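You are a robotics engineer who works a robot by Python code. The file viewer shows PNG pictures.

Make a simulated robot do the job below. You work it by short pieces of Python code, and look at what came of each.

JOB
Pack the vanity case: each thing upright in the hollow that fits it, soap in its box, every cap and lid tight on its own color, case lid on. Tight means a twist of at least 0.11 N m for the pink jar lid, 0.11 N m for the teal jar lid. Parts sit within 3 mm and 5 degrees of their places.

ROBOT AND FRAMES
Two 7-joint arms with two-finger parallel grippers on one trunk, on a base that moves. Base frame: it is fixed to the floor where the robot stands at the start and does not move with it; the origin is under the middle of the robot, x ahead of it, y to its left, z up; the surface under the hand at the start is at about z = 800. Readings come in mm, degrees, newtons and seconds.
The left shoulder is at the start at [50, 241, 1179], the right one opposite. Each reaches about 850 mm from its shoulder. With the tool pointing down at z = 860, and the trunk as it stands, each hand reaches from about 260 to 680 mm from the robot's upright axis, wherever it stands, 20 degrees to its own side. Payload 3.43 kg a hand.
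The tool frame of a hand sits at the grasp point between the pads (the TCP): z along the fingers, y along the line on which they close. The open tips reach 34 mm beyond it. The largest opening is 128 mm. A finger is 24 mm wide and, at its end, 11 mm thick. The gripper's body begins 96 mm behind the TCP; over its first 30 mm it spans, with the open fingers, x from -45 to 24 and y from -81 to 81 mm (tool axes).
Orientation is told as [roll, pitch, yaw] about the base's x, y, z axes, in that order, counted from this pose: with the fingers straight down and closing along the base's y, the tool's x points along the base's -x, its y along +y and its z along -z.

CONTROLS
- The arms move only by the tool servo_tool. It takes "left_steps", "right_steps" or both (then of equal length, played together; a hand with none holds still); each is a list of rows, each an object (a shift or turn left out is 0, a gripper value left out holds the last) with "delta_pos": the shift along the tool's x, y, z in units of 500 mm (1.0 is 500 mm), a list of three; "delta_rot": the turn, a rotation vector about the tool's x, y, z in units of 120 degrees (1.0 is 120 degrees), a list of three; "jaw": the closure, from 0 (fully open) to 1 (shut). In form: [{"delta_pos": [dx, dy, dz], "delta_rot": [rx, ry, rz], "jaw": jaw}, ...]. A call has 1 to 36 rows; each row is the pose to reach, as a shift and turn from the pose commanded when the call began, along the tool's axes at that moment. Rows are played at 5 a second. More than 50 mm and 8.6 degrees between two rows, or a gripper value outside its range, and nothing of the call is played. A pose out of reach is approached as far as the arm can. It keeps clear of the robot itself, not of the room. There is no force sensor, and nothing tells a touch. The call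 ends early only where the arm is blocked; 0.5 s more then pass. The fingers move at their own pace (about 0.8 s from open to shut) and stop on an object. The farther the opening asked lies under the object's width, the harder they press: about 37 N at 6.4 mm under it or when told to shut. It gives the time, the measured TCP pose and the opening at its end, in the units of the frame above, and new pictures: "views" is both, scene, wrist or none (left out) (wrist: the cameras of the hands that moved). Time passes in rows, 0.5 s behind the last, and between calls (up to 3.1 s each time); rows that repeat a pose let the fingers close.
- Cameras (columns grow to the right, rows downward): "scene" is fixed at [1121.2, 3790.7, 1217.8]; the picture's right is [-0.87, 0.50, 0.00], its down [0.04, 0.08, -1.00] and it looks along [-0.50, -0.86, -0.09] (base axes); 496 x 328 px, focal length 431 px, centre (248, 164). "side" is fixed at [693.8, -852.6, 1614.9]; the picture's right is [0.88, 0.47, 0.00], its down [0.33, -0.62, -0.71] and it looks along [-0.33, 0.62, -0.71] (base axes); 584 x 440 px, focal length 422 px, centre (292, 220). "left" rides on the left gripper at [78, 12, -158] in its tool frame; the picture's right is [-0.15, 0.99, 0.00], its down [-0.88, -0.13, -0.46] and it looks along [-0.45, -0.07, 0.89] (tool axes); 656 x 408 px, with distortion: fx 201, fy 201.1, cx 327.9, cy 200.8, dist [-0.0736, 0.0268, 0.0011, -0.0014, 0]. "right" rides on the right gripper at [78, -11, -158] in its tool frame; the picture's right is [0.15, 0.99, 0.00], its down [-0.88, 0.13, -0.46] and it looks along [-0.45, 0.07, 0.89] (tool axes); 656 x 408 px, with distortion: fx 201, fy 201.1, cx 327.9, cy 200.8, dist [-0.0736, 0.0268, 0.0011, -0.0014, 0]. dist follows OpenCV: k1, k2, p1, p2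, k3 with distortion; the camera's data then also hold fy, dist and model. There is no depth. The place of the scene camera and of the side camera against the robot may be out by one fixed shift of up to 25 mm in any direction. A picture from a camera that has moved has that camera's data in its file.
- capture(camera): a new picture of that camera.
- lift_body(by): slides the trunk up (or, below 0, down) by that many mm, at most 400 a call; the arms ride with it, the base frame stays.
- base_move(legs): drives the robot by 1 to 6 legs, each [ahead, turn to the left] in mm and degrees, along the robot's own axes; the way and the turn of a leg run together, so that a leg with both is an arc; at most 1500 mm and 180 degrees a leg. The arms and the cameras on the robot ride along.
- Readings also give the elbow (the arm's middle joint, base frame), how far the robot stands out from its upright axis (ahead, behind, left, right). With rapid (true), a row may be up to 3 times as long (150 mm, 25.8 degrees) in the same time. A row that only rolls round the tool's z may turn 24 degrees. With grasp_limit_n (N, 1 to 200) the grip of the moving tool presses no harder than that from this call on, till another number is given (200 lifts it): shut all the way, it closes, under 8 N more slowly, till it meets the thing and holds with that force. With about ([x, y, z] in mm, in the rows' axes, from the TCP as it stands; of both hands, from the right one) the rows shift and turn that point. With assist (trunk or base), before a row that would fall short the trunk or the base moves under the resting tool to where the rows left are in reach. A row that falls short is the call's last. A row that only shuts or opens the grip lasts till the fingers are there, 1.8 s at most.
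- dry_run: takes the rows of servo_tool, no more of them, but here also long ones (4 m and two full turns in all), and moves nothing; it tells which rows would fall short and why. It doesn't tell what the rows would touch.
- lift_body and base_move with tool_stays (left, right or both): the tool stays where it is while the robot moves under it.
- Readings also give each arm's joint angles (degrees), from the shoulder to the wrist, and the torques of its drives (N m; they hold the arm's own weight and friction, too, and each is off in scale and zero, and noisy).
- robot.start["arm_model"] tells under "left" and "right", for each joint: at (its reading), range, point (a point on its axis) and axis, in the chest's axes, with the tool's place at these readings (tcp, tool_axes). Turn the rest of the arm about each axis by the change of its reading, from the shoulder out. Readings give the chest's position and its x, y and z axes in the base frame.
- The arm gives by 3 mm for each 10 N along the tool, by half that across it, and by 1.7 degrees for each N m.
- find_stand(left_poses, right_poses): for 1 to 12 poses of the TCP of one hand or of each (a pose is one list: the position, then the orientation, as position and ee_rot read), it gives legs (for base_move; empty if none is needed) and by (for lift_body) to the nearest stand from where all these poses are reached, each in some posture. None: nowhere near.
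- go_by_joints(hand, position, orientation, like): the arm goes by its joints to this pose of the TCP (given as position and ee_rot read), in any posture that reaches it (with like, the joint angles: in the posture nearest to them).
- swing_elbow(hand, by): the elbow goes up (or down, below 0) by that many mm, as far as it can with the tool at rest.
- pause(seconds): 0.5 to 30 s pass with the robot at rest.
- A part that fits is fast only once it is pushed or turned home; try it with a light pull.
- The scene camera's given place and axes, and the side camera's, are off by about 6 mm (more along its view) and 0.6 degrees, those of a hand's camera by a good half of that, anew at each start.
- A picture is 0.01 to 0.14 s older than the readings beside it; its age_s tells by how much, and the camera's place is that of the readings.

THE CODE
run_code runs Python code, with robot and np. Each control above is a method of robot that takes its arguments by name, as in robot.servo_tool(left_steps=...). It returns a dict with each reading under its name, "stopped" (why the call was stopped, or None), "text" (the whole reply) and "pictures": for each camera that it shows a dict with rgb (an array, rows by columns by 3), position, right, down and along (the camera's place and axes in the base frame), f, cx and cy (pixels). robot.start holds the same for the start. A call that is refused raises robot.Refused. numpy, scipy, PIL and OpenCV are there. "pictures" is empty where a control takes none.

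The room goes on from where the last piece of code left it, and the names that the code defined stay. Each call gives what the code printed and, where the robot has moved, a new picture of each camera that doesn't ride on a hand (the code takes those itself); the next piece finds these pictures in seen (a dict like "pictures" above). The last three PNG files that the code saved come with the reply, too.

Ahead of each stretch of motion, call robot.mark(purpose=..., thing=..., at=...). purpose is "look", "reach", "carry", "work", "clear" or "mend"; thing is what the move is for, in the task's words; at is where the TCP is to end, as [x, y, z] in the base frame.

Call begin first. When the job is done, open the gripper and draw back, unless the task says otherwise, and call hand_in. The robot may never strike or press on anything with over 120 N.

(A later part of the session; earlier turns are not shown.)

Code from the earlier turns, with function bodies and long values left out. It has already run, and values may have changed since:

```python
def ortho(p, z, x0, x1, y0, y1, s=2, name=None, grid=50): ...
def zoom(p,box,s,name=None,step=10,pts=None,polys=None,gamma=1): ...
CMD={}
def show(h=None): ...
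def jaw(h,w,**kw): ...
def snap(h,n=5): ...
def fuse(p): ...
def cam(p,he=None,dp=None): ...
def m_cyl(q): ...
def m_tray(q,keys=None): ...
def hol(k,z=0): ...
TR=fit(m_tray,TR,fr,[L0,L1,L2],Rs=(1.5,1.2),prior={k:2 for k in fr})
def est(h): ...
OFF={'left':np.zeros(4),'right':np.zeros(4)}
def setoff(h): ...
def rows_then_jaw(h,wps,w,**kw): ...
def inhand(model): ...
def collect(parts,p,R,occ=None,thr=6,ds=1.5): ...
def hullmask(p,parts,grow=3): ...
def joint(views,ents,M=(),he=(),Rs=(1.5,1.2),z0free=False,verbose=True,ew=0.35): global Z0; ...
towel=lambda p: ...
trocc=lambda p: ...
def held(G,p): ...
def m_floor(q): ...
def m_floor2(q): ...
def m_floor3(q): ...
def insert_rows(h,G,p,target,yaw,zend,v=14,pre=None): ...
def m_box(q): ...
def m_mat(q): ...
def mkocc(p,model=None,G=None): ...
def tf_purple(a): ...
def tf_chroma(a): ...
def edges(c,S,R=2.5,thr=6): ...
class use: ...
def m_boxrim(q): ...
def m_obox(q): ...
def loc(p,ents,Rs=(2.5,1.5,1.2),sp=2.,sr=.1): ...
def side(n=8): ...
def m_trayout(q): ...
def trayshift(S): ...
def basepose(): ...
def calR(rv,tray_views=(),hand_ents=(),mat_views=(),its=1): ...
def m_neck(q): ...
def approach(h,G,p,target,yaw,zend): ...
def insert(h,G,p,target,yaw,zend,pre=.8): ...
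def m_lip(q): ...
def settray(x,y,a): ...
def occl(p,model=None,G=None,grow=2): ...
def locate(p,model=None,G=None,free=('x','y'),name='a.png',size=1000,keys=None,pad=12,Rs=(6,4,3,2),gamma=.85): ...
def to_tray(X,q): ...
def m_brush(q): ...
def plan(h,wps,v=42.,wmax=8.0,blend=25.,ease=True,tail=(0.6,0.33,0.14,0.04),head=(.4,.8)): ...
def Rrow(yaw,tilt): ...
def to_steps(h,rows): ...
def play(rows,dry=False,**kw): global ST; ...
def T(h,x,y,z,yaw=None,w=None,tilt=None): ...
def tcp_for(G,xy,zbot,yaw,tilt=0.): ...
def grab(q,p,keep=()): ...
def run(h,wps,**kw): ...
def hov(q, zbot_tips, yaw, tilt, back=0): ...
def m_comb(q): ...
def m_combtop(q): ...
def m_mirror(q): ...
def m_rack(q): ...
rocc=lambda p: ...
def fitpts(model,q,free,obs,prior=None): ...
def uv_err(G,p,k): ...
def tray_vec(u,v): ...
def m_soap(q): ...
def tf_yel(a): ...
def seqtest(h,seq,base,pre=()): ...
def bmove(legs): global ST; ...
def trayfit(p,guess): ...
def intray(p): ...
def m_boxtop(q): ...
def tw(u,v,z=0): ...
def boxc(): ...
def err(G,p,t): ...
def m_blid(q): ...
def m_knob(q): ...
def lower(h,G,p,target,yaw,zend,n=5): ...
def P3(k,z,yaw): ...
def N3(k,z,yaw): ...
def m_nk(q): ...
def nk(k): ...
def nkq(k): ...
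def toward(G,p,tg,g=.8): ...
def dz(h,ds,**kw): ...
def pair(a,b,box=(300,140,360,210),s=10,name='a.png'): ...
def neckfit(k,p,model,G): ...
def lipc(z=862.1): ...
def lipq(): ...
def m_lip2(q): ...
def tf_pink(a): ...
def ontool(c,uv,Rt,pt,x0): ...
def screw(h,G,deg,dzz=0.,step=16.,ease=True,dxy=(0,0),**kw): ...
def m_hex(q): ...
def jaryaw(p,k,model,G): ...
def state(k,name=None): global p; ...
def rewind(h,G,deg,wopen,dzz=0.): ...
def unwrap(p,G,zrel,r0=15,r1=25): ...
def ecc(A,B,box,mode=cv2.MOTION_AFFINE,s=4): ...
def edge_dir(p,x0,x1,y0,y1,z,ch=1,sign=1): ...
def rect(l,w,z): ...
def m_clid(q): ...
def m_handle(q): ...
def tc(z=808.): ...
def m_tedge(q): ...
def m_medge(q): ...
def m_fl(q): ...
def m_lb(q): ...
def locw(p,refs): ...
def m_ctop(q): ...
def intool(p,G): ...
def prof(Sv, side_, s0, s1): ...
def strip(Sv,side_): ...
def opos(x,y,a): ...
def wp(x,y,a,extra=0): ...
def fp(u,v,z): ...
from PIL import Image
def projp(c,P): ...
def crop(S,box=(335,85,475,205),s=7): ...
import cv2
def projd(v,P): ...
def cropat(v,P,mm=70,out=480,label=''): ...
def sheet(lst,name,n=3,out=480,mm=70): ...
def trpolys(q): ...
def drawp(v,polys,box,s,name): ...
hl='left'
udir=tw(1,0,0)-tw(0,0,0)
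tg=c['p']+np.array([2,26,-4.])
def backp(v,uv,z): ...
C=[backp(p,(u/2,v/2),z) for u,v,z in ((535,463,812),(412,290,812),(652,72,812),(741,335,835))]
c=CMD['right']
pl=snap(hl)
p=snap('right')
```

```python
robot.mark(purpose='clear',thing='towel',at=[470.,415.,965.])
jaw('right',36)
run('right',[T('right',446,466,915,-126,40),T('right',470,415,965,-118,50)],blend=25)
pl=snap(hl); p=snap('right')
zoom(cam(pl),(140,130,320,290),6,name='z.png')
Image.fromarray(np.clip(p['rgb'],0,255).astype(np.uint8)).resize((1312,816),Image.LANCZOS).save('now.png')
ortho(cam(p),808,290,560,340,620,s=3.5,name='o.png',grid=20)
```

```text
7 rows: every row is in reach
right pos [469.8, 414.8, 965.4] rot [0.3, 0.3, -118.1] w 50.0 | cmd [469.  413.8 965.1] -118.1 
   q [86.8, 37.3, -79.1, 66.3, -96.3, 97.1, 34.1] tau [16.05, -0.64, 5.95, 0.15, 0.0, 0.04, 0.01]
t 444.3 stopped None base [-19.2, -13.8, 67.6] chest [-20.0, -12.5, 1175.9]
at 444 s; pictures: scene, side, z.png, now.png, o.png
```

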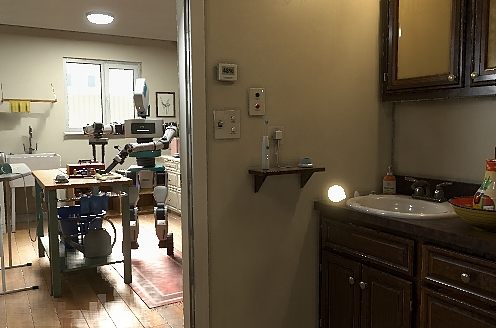

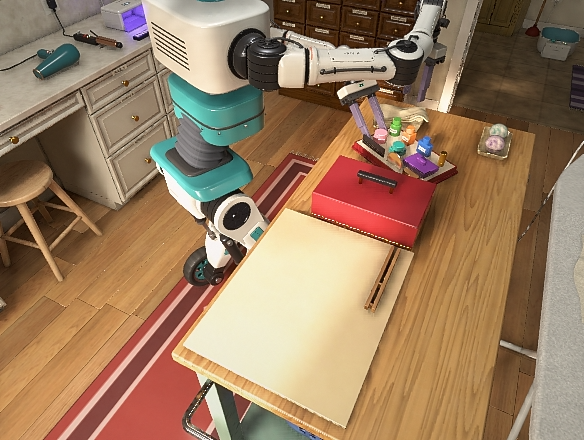

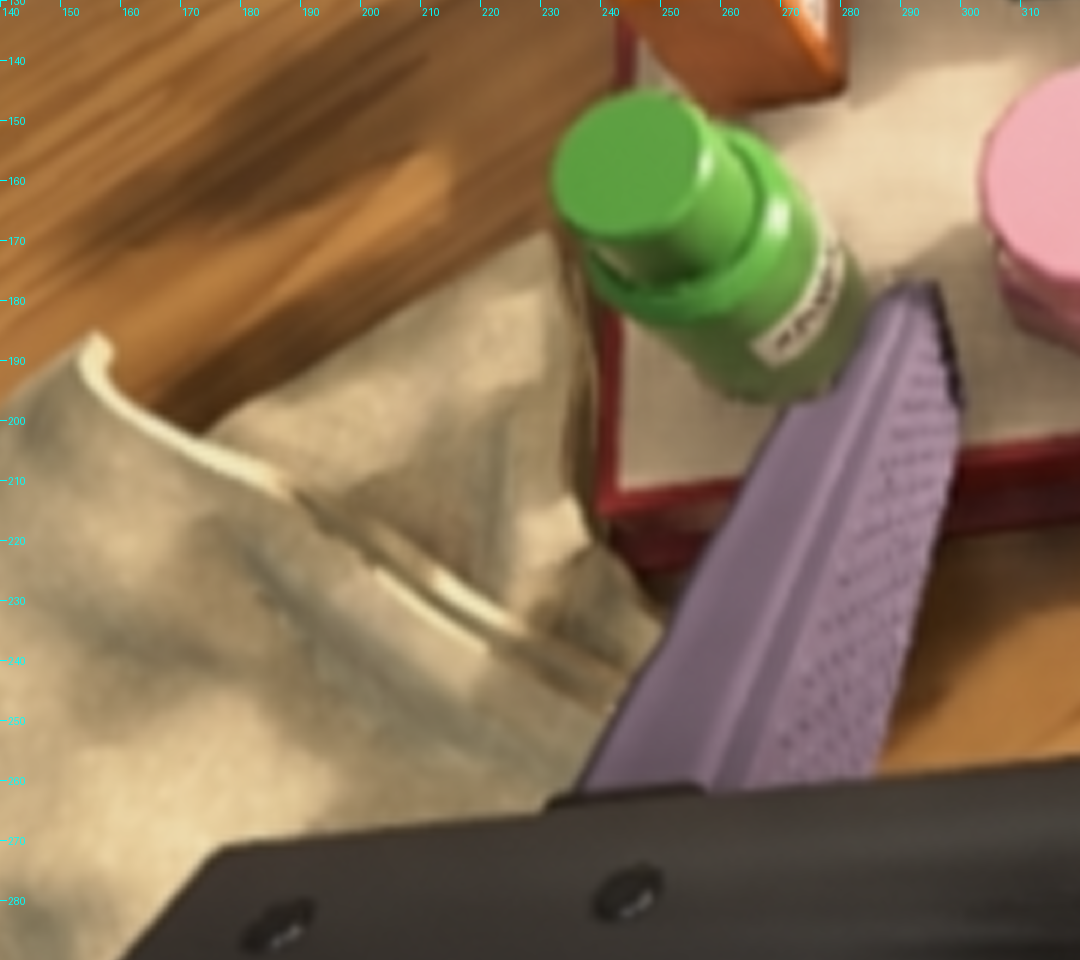

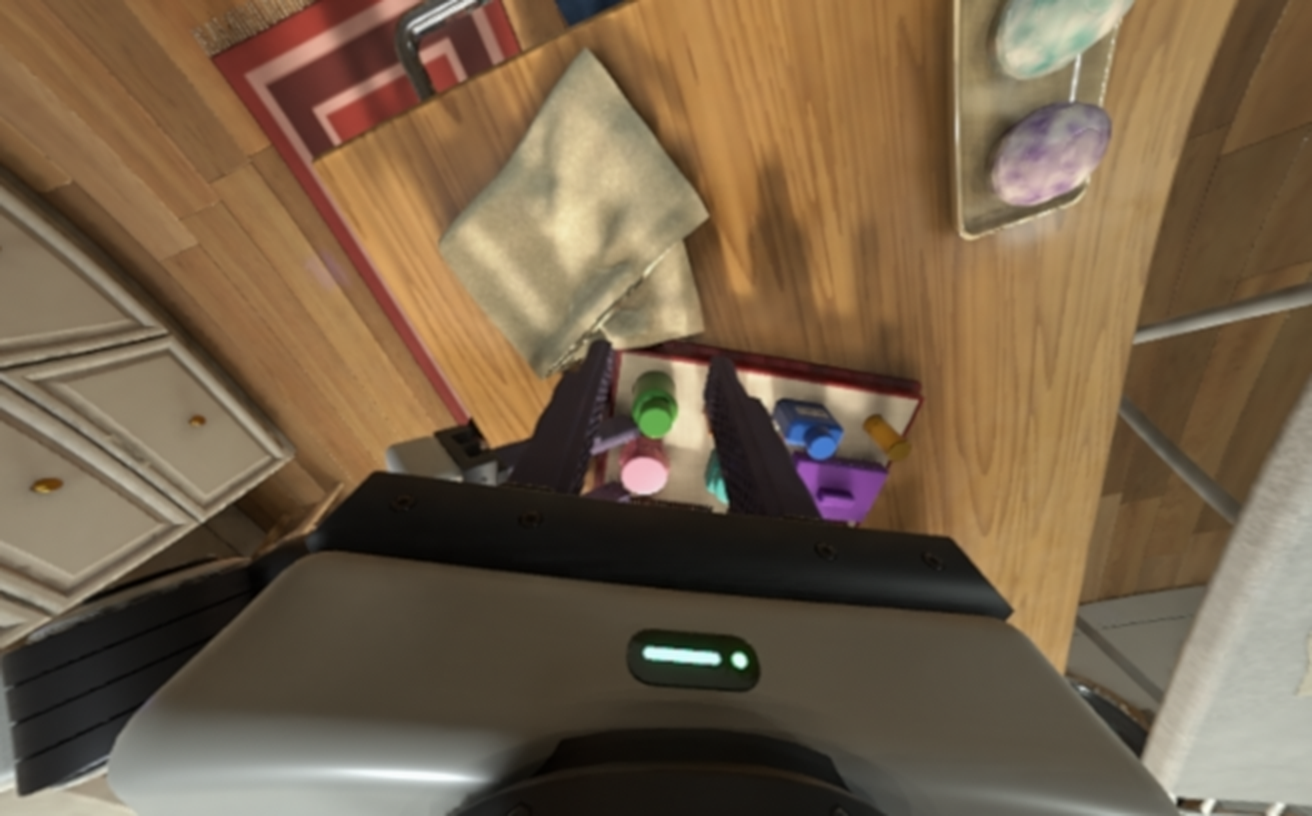

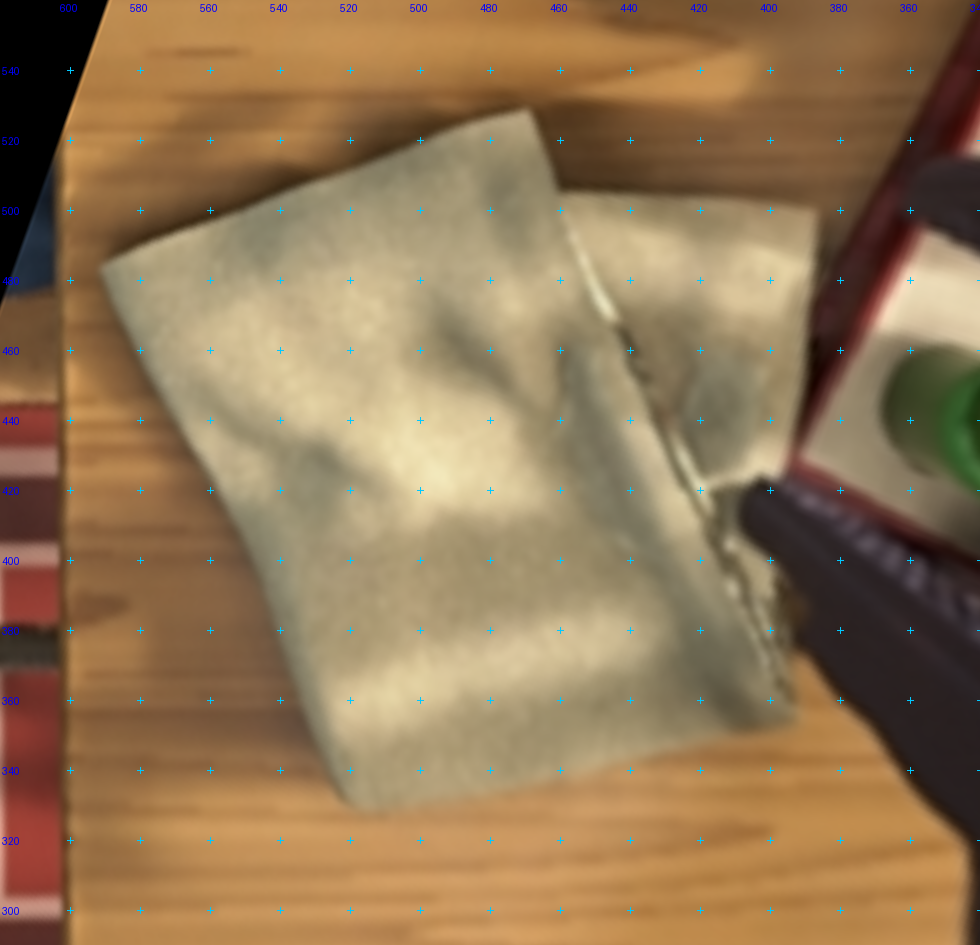

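```python
zoom(cam(p),(270,90,380,200),10,name='z.png')
zoom(cam(pl),(180,150,270,260),10,name='y.png')
def ray(v,uv):
    c=cam(v); o=np.array(c['position']); d=backp(v,uv,0)-o; return o,d/np.linalg.norm(d)
def tri(obs):
    A=np.zeros((3,3));b=np.zeros(3)
    for v,uv in obs:
        o,d=ray(v,uv); M=np.eye(3)-np.outer(d,d); A+=M;b+=M@o
    X=np.linalg.solve(A,b); return X.round(1),[round(float(np.linalg.norm(np.cross(X-ray(v,uv)[0],ray(v,uv)[1]))),1) for v,uv in obs]
for v in (p,pl):
    fuse(v); v['dp']=np.zeros(6)
    for R in (4,3):
        occl(v,None,None,3); loc(v,[(m_tray,TR,trocc(v))],(R,2),sp=3.,sr=.2)
print(tri([(p,(352,166)),(pl,(230.5,168.5))]))
print(tri([(p,(354,107.5)),(pl,(156,185.5))]))
```

```text
loc dp [-1.87 -1.11  0.87  0.03  0.1   0.29] sd [0.77 0.61 1.06] n 99 mad 0.13
loc dp [-1.92 -1.08  0.9   0.03  0.1   0.29] sd [0.77 0.61 1.06] n 98 mad 0.14
loc dp [-3.42  0.5   2.22  0.01  0.    0.24] sd [0.24 0.52 1.16] n 102 mad 0.08
loc dp [-3.44  0.5   2.26  0.01  0.01  0.25] sd [0.23 0.51 1.15] n 116 mad 0.07
(array([496.9, 387. , 814.5]), [1.3, 1.3])
(array([523.2, 470.5, 830.6]), [0.7, 0.7])
at 444 s; pictures: z.png, y.png
```

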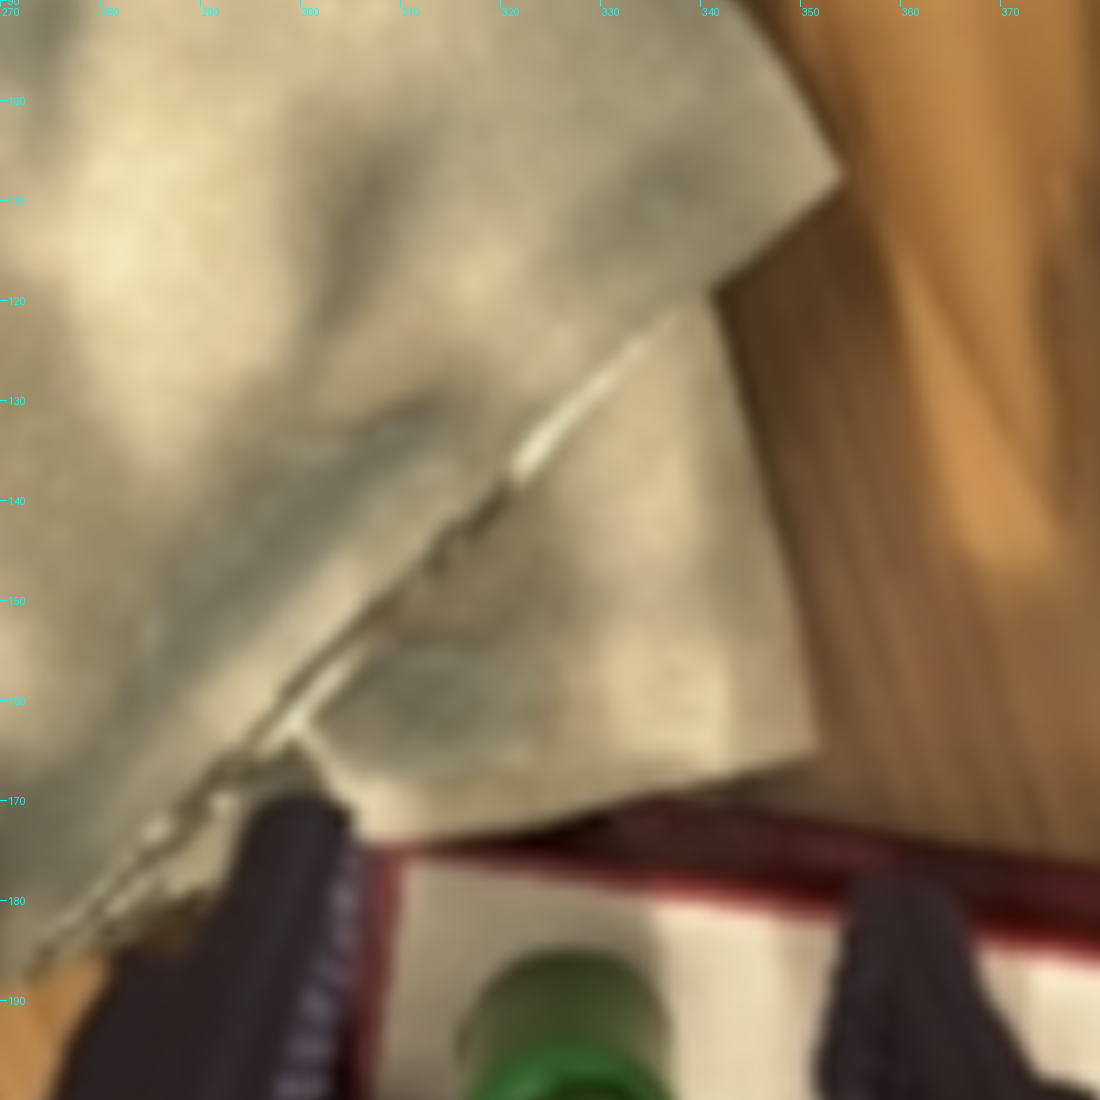

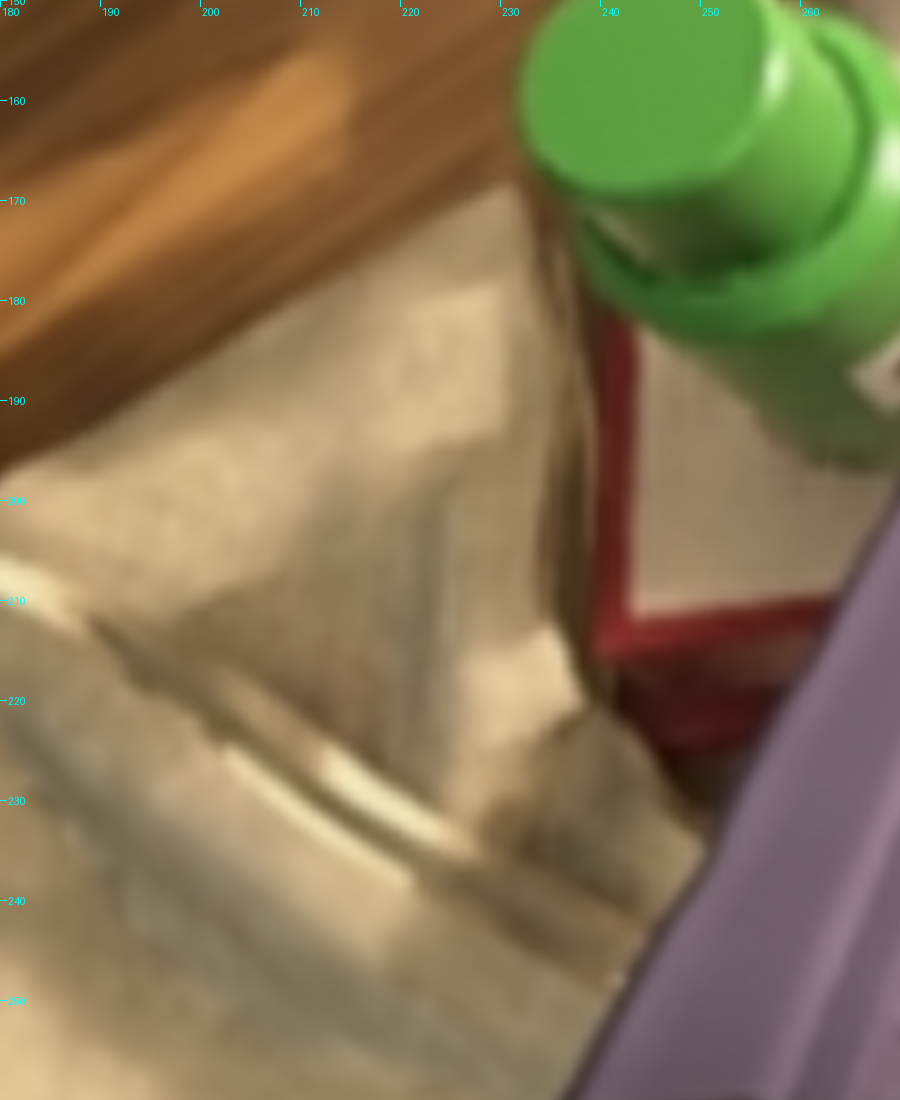

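```python
setoff('right'); print(OFF['right'])
robot.mark(purpose='mend',thing='towel, lower half still on the case flange',at=[483.,412.,839.])
run('right',[T('right',483,412,890,-92,50),T('right',483,412,839,-92,50)],blend=25)
pl=snap(hl); p=snap('right'); print(p['tcp']-CMD['right']['p'])
zoom(cam(pl),(140,120,290,260),7,name='y.png')
zoom(cam(p),(260,120,400,240),8,name='z.png')
```

```text
est [466.82 413.71 966.49] [   0.19    0.26 -117.83] off [-2.22 -0.13  1.41  0.29]
[-2.22111489 -0.12849084  1.40624329  0.2904222 ]
8 rows: every row is in reach
right pos [484.0, 413.3, 840.8] rot [-0.4, -0.1, -92.1] w 50.1 | cmd [485.2 412.1 837.6] -92.3 
   q [75.6, 36.0, -82.2, 59.8, -99.2, 83.4, 3.2] tau [12.36, 0.62, 3.89, -0.2, -0.47, -0.24, 0.03]
t 446.2 stopped None base [-19.2, -13.8, 67.6] chest [-20.5, -12.8, 1176.1]
[-1.22111489  1.17150916  3.20624329]
at 446 s; pictures: scene, side, y.png, z.png
```

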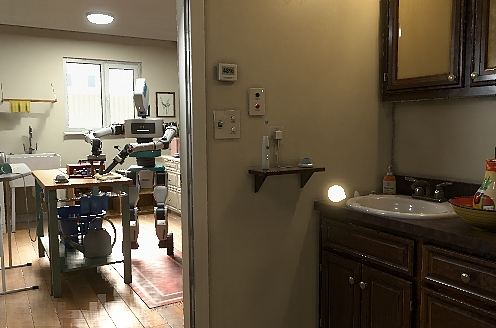

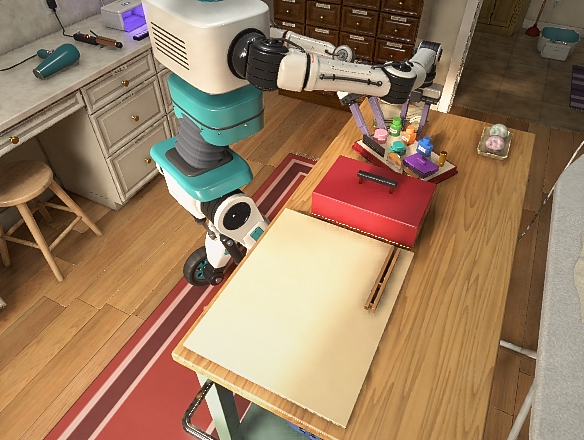

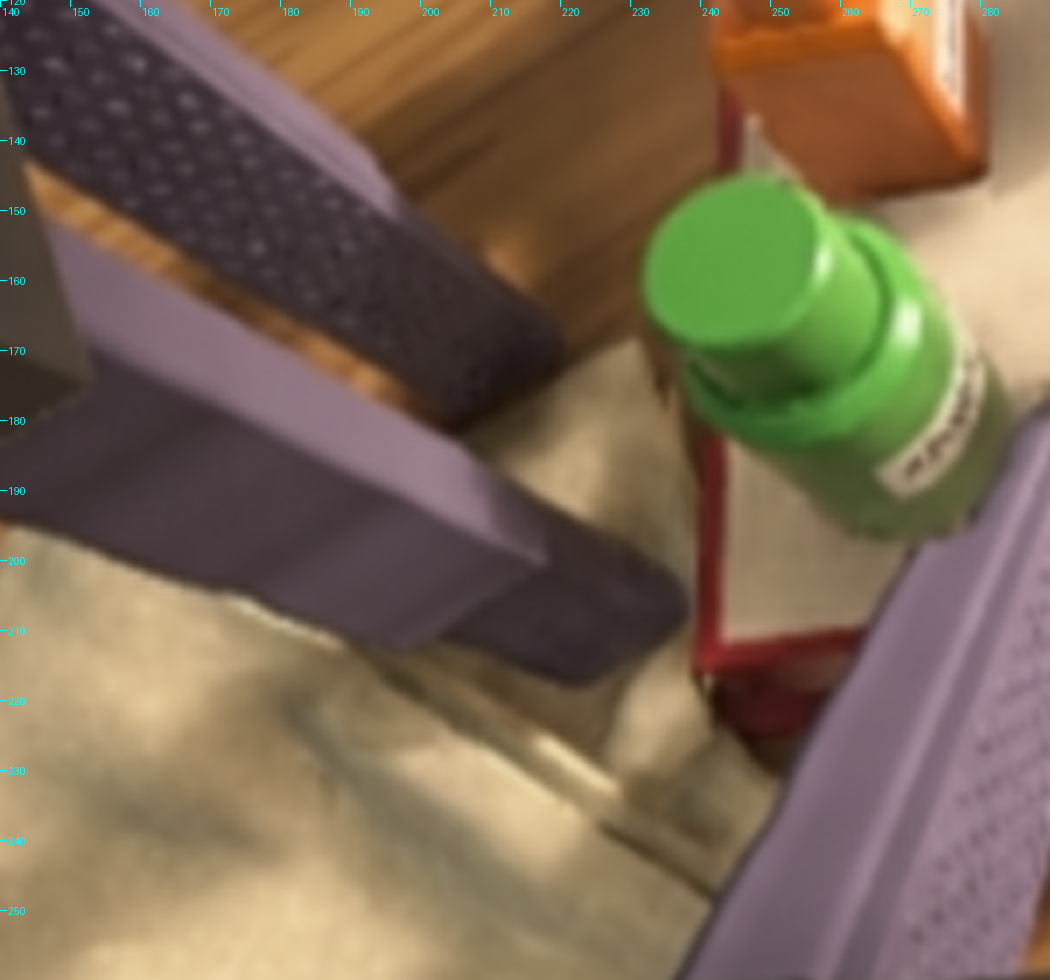

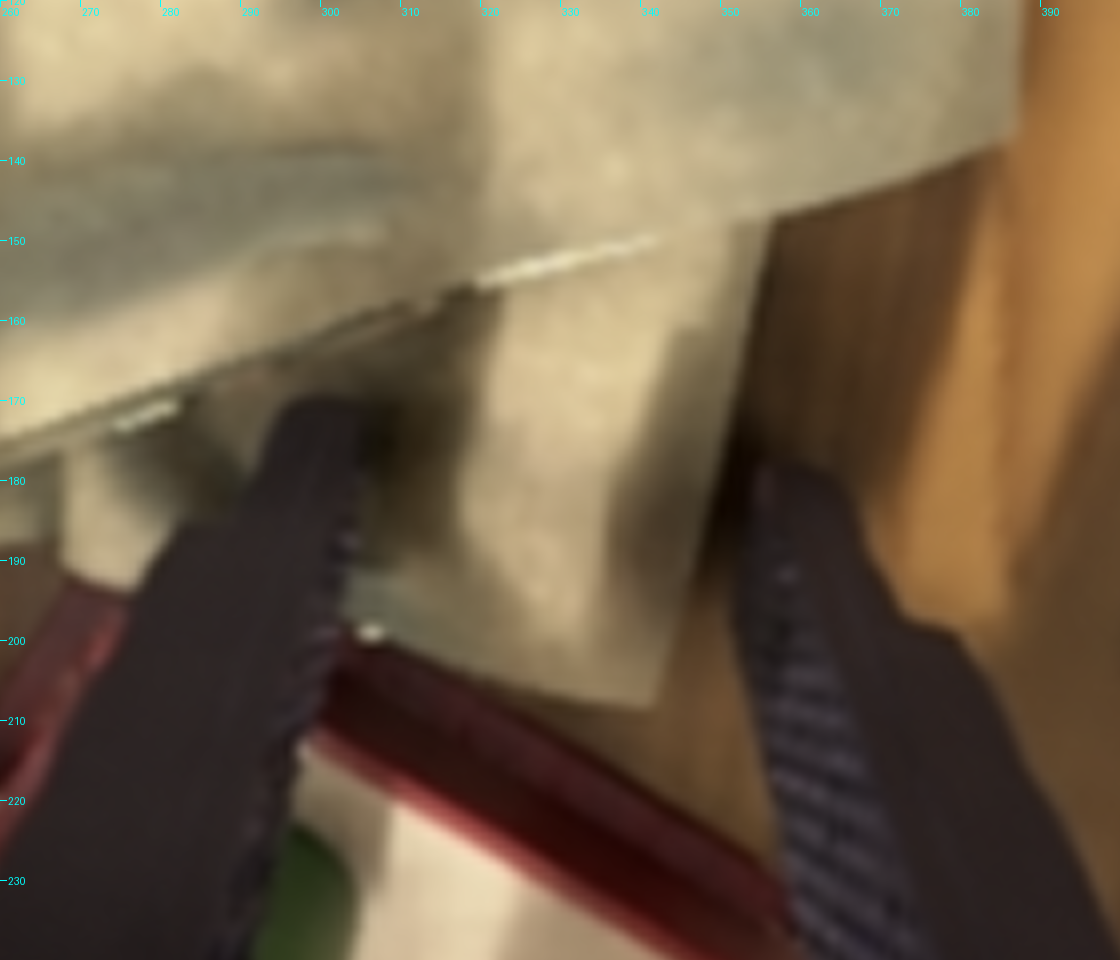

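```python
jaw('right',5,grasp_limit_n=15); show('right')
run('right',[T('right',484,420,852,-90,5),T('right',482,442,853,-84,5),T('right',474,462,850,-76,5)],v=12,blend=10)
pl=snap(hl); p=snap('right'); print(p['tcp']-CMD['right']['p'])
zoom(cam(pl),(120,130,290,280),6,name='y.png')
Image.fromarray(np.clip(p['rgb'],0,255).astype(np.uint8)).resize((1312,816),Image.LANCZOS).save('now.png')
```

```text
right pos [483.8, 412.8, 840.9] rot [-0.3, 0.3, -92.2] w 9.6 | cmd [485.2 412.1 837.6] -92.3 
   q [75.5, 36.1, -82.3, 60.1, -99.4, 83.1, 3.5] tau [13.34, 1.95, 3.96, -0.09, -0.35, 0.13, -0.02]
t 448.9 stopped None base [-19.2, -13.8, 67.6] chest [-20.4, -12.6, 1175.9]
9 rows: every row is in reach
right pos [477.3, 461.1, 847.4] rot [0.3, 0.2, -76.4] w 8.7 | cmd [476.2 462.1 848.6] -76.3 
   q [78.4, 23.6, -82.8, 41.1, -99.1, 83.5, -18.7] tau [16.82, 0.32, 4.06, 1.03, 0.01, -0.08, -0.01]
t 450.9 stopped None base [-19.1, -13.8, 67.6] chest [-20.0, -12.5, 1175.9]
[ 1.07888511 -1.02849084 -1.19375671]
at 451 s; pictures: scene, side, y.png, now.png
```

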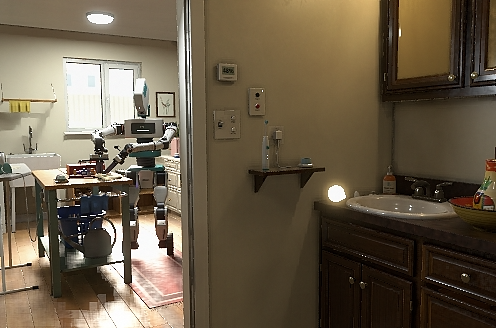

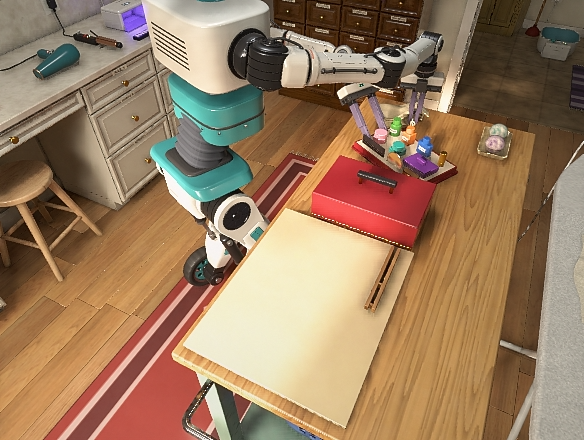

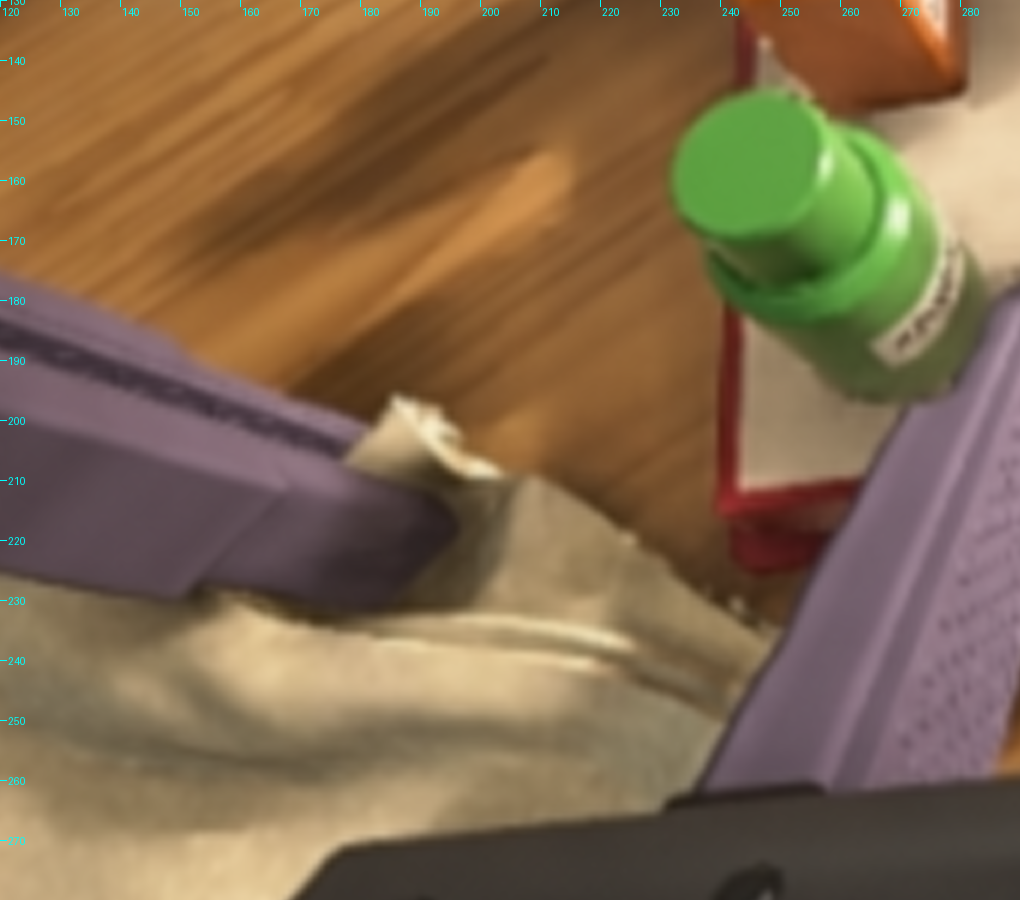

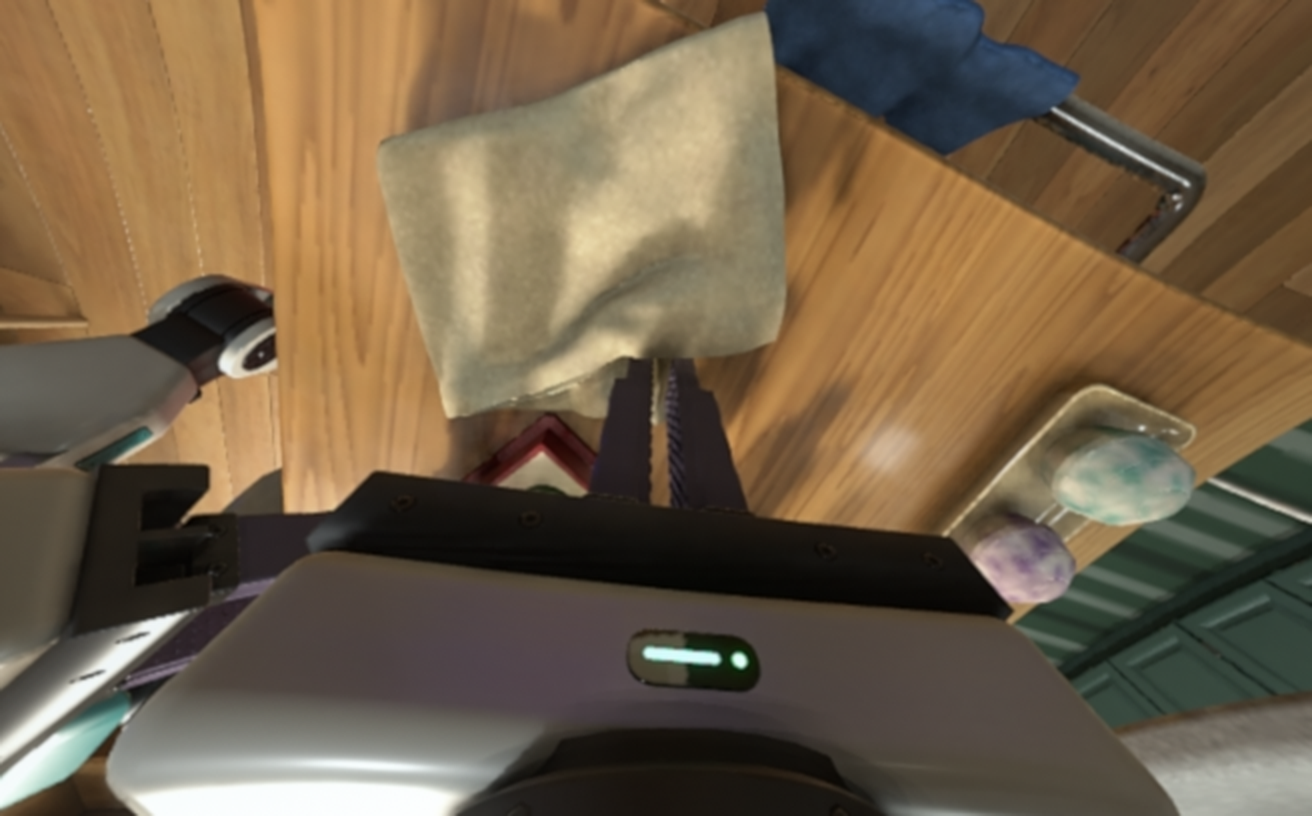

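```python
C=[backp(p,(u/2,v/2),z) for u,v,z in ((448,417,820),(380,145,820),(766,12,825),(775,342,832))]
C=np.array(C); print(np.round(C), np.mean(C,0))
C0=np.array([(321,406),(328,527),(490,533),(477,404)],float)
def kab(C):
    a=C0-C0.mean(0); b=C[:,:2]-C[:,:2].mean(0)
    return np.degrees(np.arctan2((a[:,0]*b[:,1]-a[:,1]*b[:,0]).sum(),(a*b).sum())), C[:,:2].mean(0)-C0.mean(0)
print(kab(C))
ortho(cam(p),810,290,560,340,640,s=3.5,name='o.png',grid=20)
```

```text
[[379. 394. 820.]
 [331. 514. 820.]
 [458. 608. 825.]
 [519. 501. 832.]] [421.44834855 504.3148093  824.25      ]
(np.float64(34.14246131331304), array([17.44834855, 36.8148093 ]))
at 451 s; pictures: o.png
```

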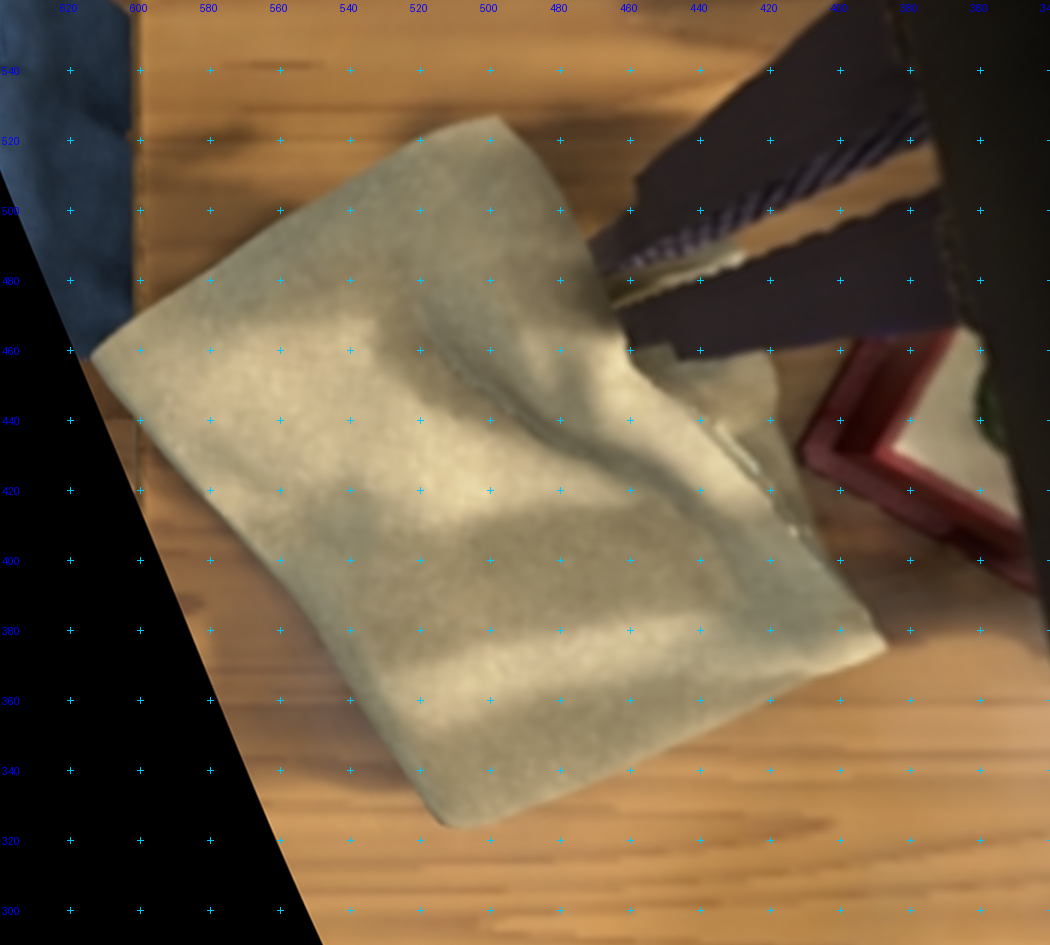

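```python
robot.mark(purpose='clear',thing='towel and vanity case',at=[477.,455.,895.])
cl=CMD[hl]; qL=tw(-335,10,950)
rl=plan(hl,[(*(cl['p']-udir*8+[0,0,35]),cl['yaw'],61,45),(*qL,cl['yaw'],61,45)],blend=20)
c=CMD['right']
r0=np.array([[*c['p'],c['yaw'],w,0] for w in (20,34,40,40)])
rr=np.vstack([r0,plan('right',[(c['p'][0]+2,c['p'][1]-8,895,c['yaw'],44)],v=25)]); rr[4:,4]=np.linspace(41,44,len(rr)-4)
print(len(rl),len(rr))
r=play({'right':rr,hl:rl},dry=True)
if 'every row' in r['text']:
    play({'right':rr,hl:rl}); show('right'); show(hl)
    p=snap('right'); pl=snap(hl)
    ortho(cam(p),815,290,560,340,640,s=3.5,name='o.png',grid=20)
    Image.fromarray(np.clip(pl['rgb'],0,255).astype(np.uint8)).resize((1312,816),Image.LANCZOS).save('now.png')
```

```text
10 10
10 rows: every row is in reach
right pos [478.7, 455.0, 893.5] rot [0.1, -0.3, -76.4] w 42.7 | cmd [478.2 454.1 895. ] -76.3 
   q [82.3, 27.0, -82.1, 46.9, -98.1, 88.8, -16.4] tau [17.09, -0.84, 4.71, 0.4, 0.06, 0.09, 0.06]
t 453.9 stopped None base [-19.1, -13.8, 67.6] chest [-19.5, -12.0, 1176.3]
left pos [215.6, 428.0, 949.4] rot [0.0, 44.8, 151.0] w 59.7 | cmd [214.9 429.2 950. ] 151.3 
   q [71.7, 24.2, -73.4, 82.7, -76.3, 63.5, -47.4] tau [14.14, -0.38, 6.68, 1.83, 0.62, -0.63, -0.08]
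t 453.9 stopped None base [-19.1, -13.8, 67.6] chest [-19.5, -12.0, 1176.3]
at 454 s; pictures: scene, side, o.png, now.png
```

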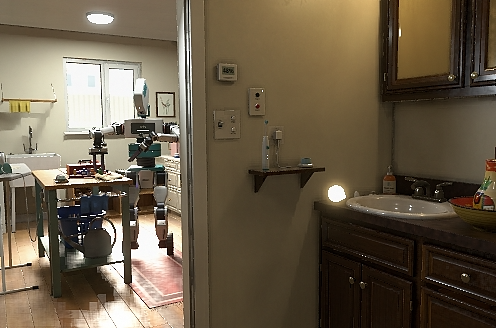

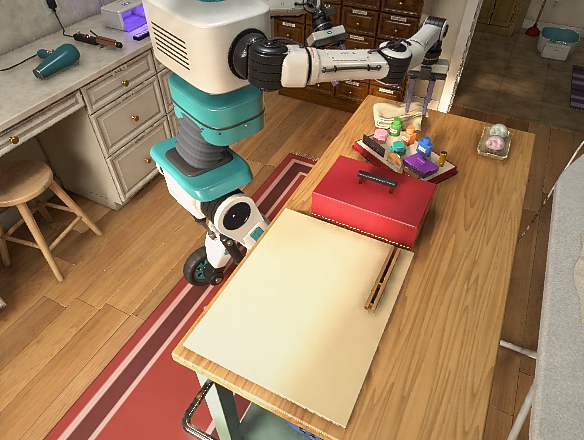

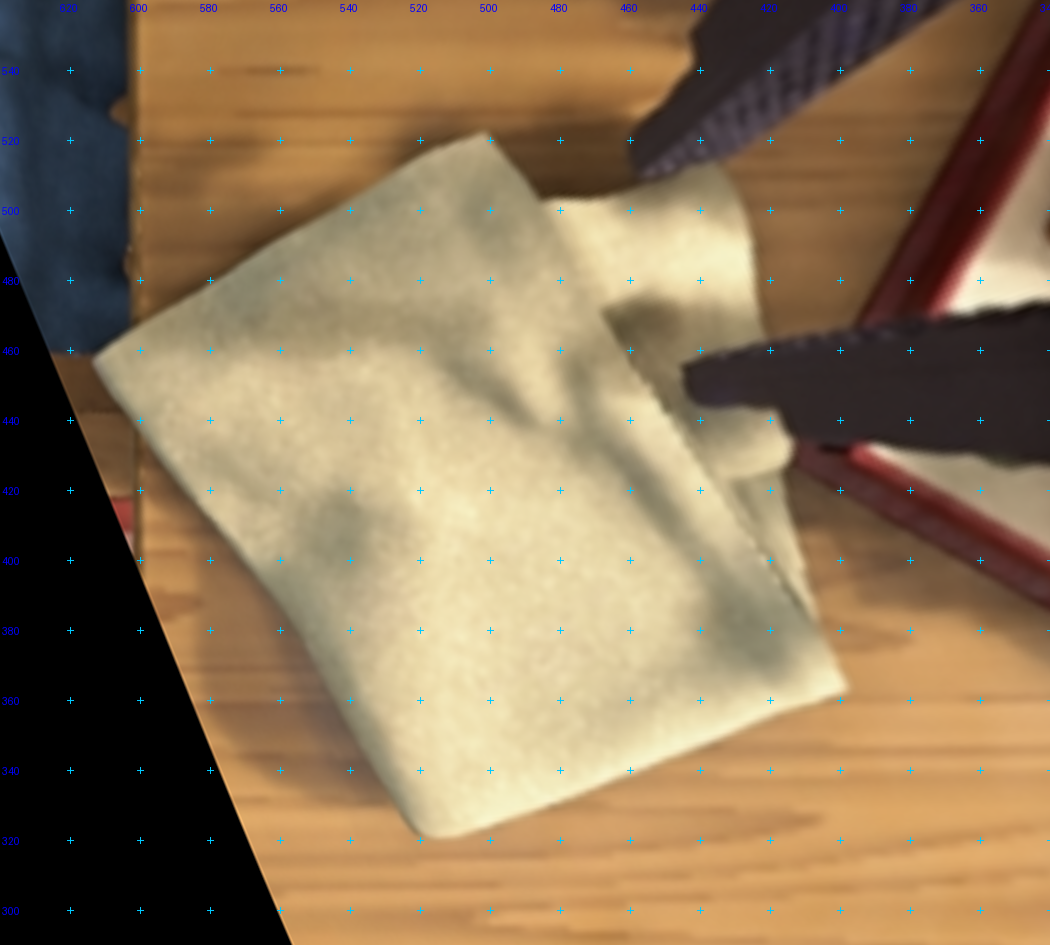

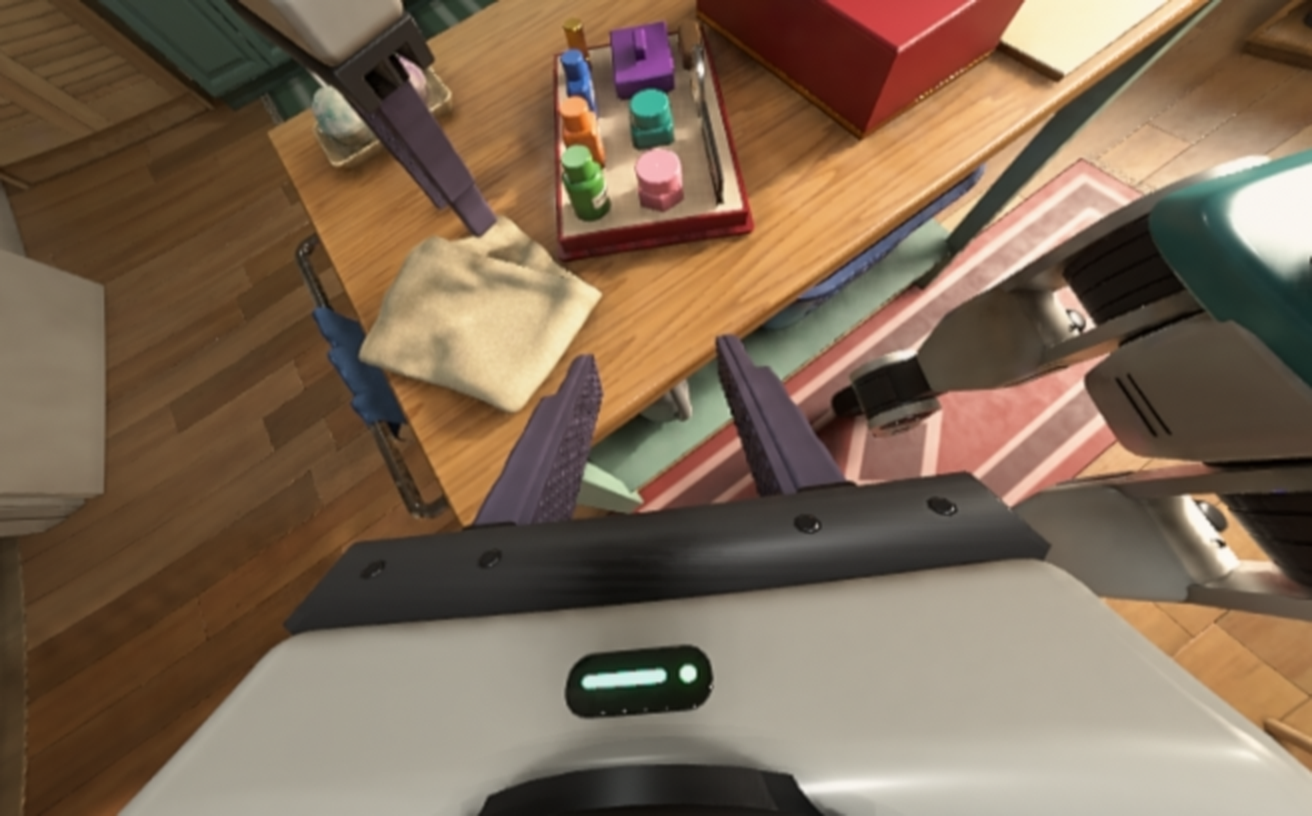

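```python
OFF['right']=np.array([-1.5,-0.3,0.,0.2])
robot.mark(purpose='mend',thing='towel, drawn straight and clear of the case',at=[367.,431.,844.])
ok=run('right',[T('right',430,447,897,-73,52),T('right',367,431,892,-70.3,56),T('right',367,431,844,-70.3,56)],blend=22)
if ok:
    p=snap('right'); zoom(cam(p),(240,100,420,250),6,name='z.png')
    pl=snap(hl); zoom(cam(pl),(170,80,340,220),6,name='y.png')
```

```text
8 rows: every row is in reach
right pos [370.4, 432.3, 844.3] rot [0.6, -0.1, -70.7] w 55.8 | cmd [368.5 431.3 844. ] -70.5 
   q [76.2, 29.1, -84.5, 71.2, -101.6, 85.1, 0.2] tau [12.66, -0.83, 4.25, 1.48, 0.63, -0.04, 0.07]
t 456.0 stopped None base [-19.1, -13.8, 67.6] chest [-19.7, -12.4, 1176.3]
at 456 s; pictures: scene, side, z.png, y.png
```

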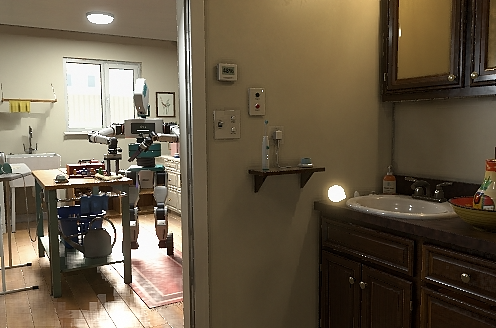

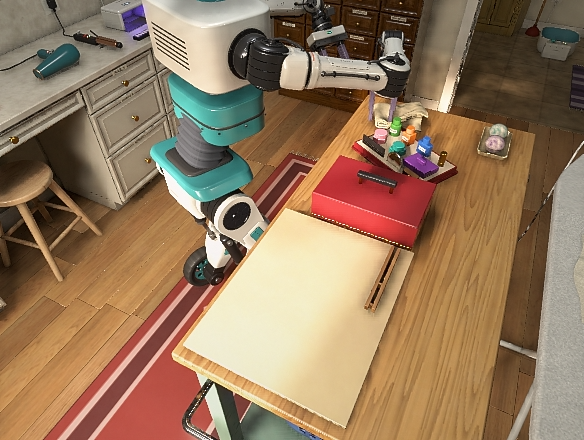

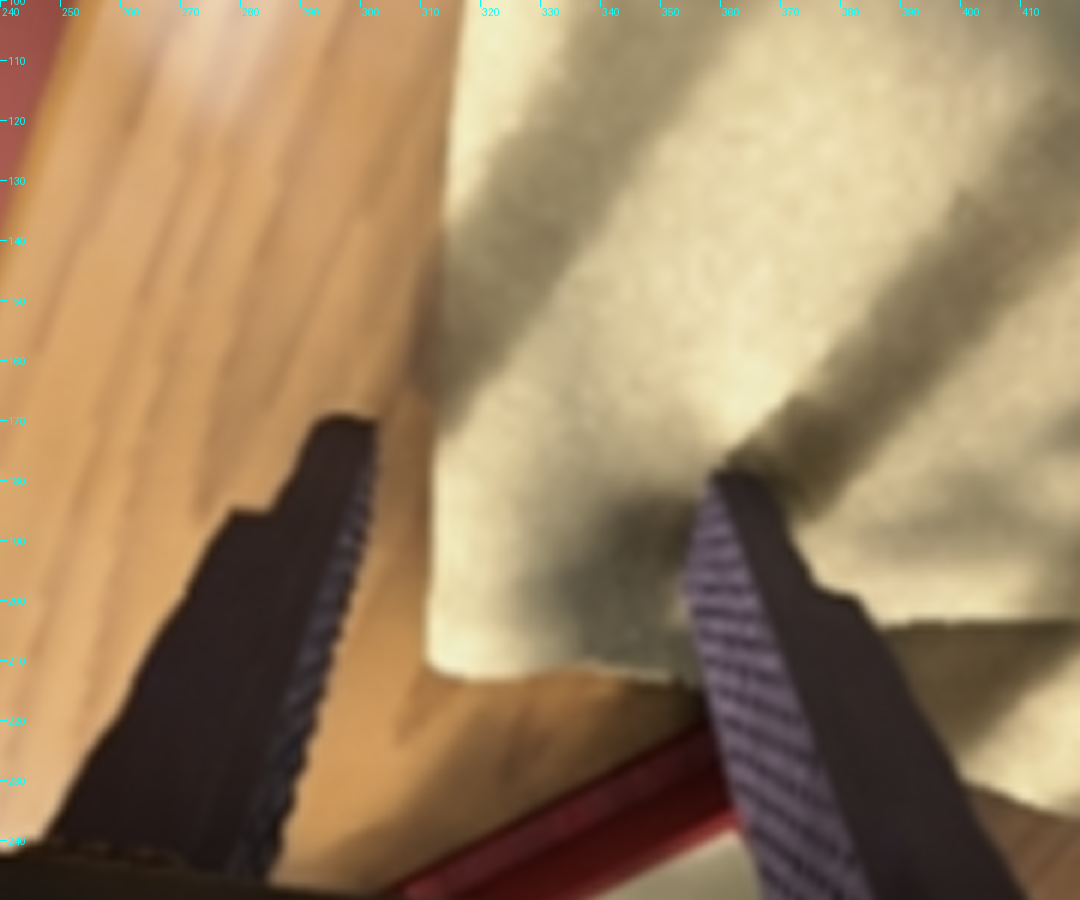

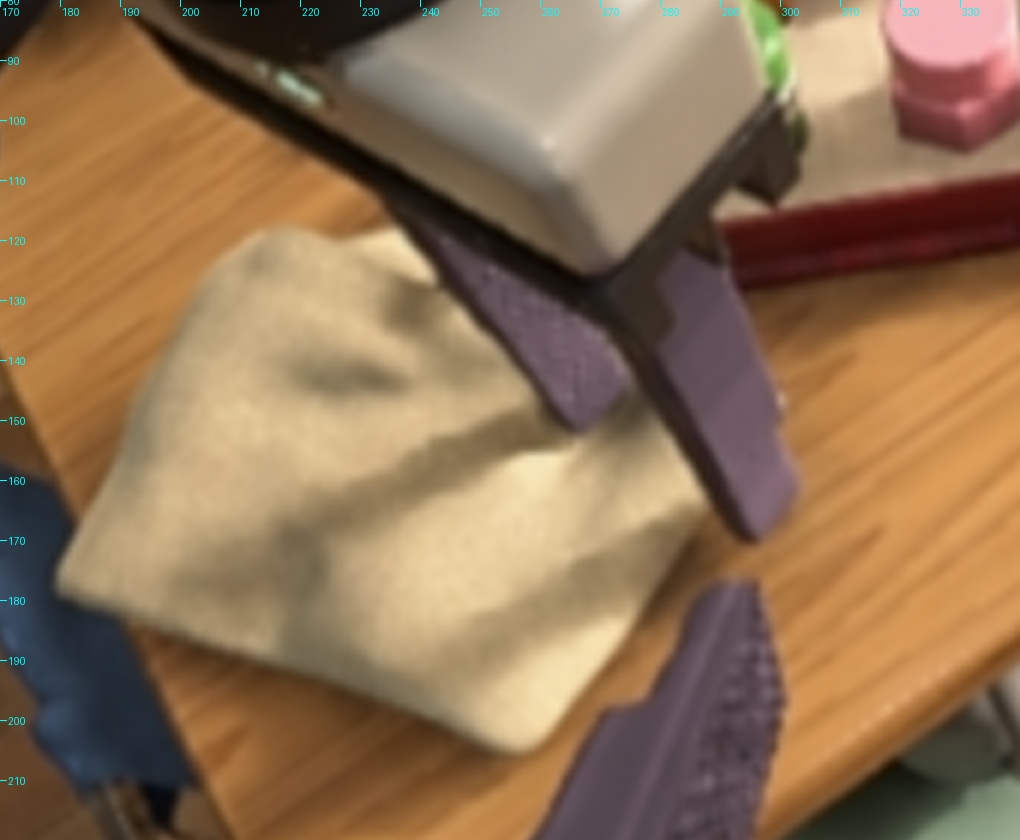

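```python
jaw('right',12,grasp_limit_n=15); show('right')
run('right',[T('right',362,437,854,-73,12),T('right',350,450,852,-80,12)],v=10,blend=6)
p=snap('right'); pl=snap(hl)
ortho(cam(p),815,270,540,340,640,s=3.5,name='o.png',grid=20)
zoom(cam(pl),(170,80,340,220),6,name='y.png')
```

```text
right pos [371.1, 433.1, 845.1] rot [0.6, 0.1, -70.6] w 14.2 | cmd [368.5 431.3 844. ] -70.5 
   q [76.3, 29.1, -84.4, 71.1, -101.5, 85.0, 0.1] tau [12.06, -0.87, 4.06, 0.95, 0.52, 0.11, -0.01]
t 459.6 stopped None base [-19.1, -13.8, 67.6] chest [-19.8, -12.5, 1176.3]
7 rows: every row is in reach
right pos [353.5, 450.9, 851.1] rot [0.2, -0.3, -80.0] w 13.6 | cmd [351.5 450.3 852. ] -80.2 
   q [77.0, 24.2, -83.8, 66.3, -101.4, 86.3, 9.5] tau [15.43, -0.67, 5.52, 0.88, 0.07, -0.11, 0.11]
t 461.2 stopped None base [-19.1, -13.8, 67.6] chest [-19.6, -12.1, 1176.3]
at 461 s; pictures: scene, side, o.png, y.png
```

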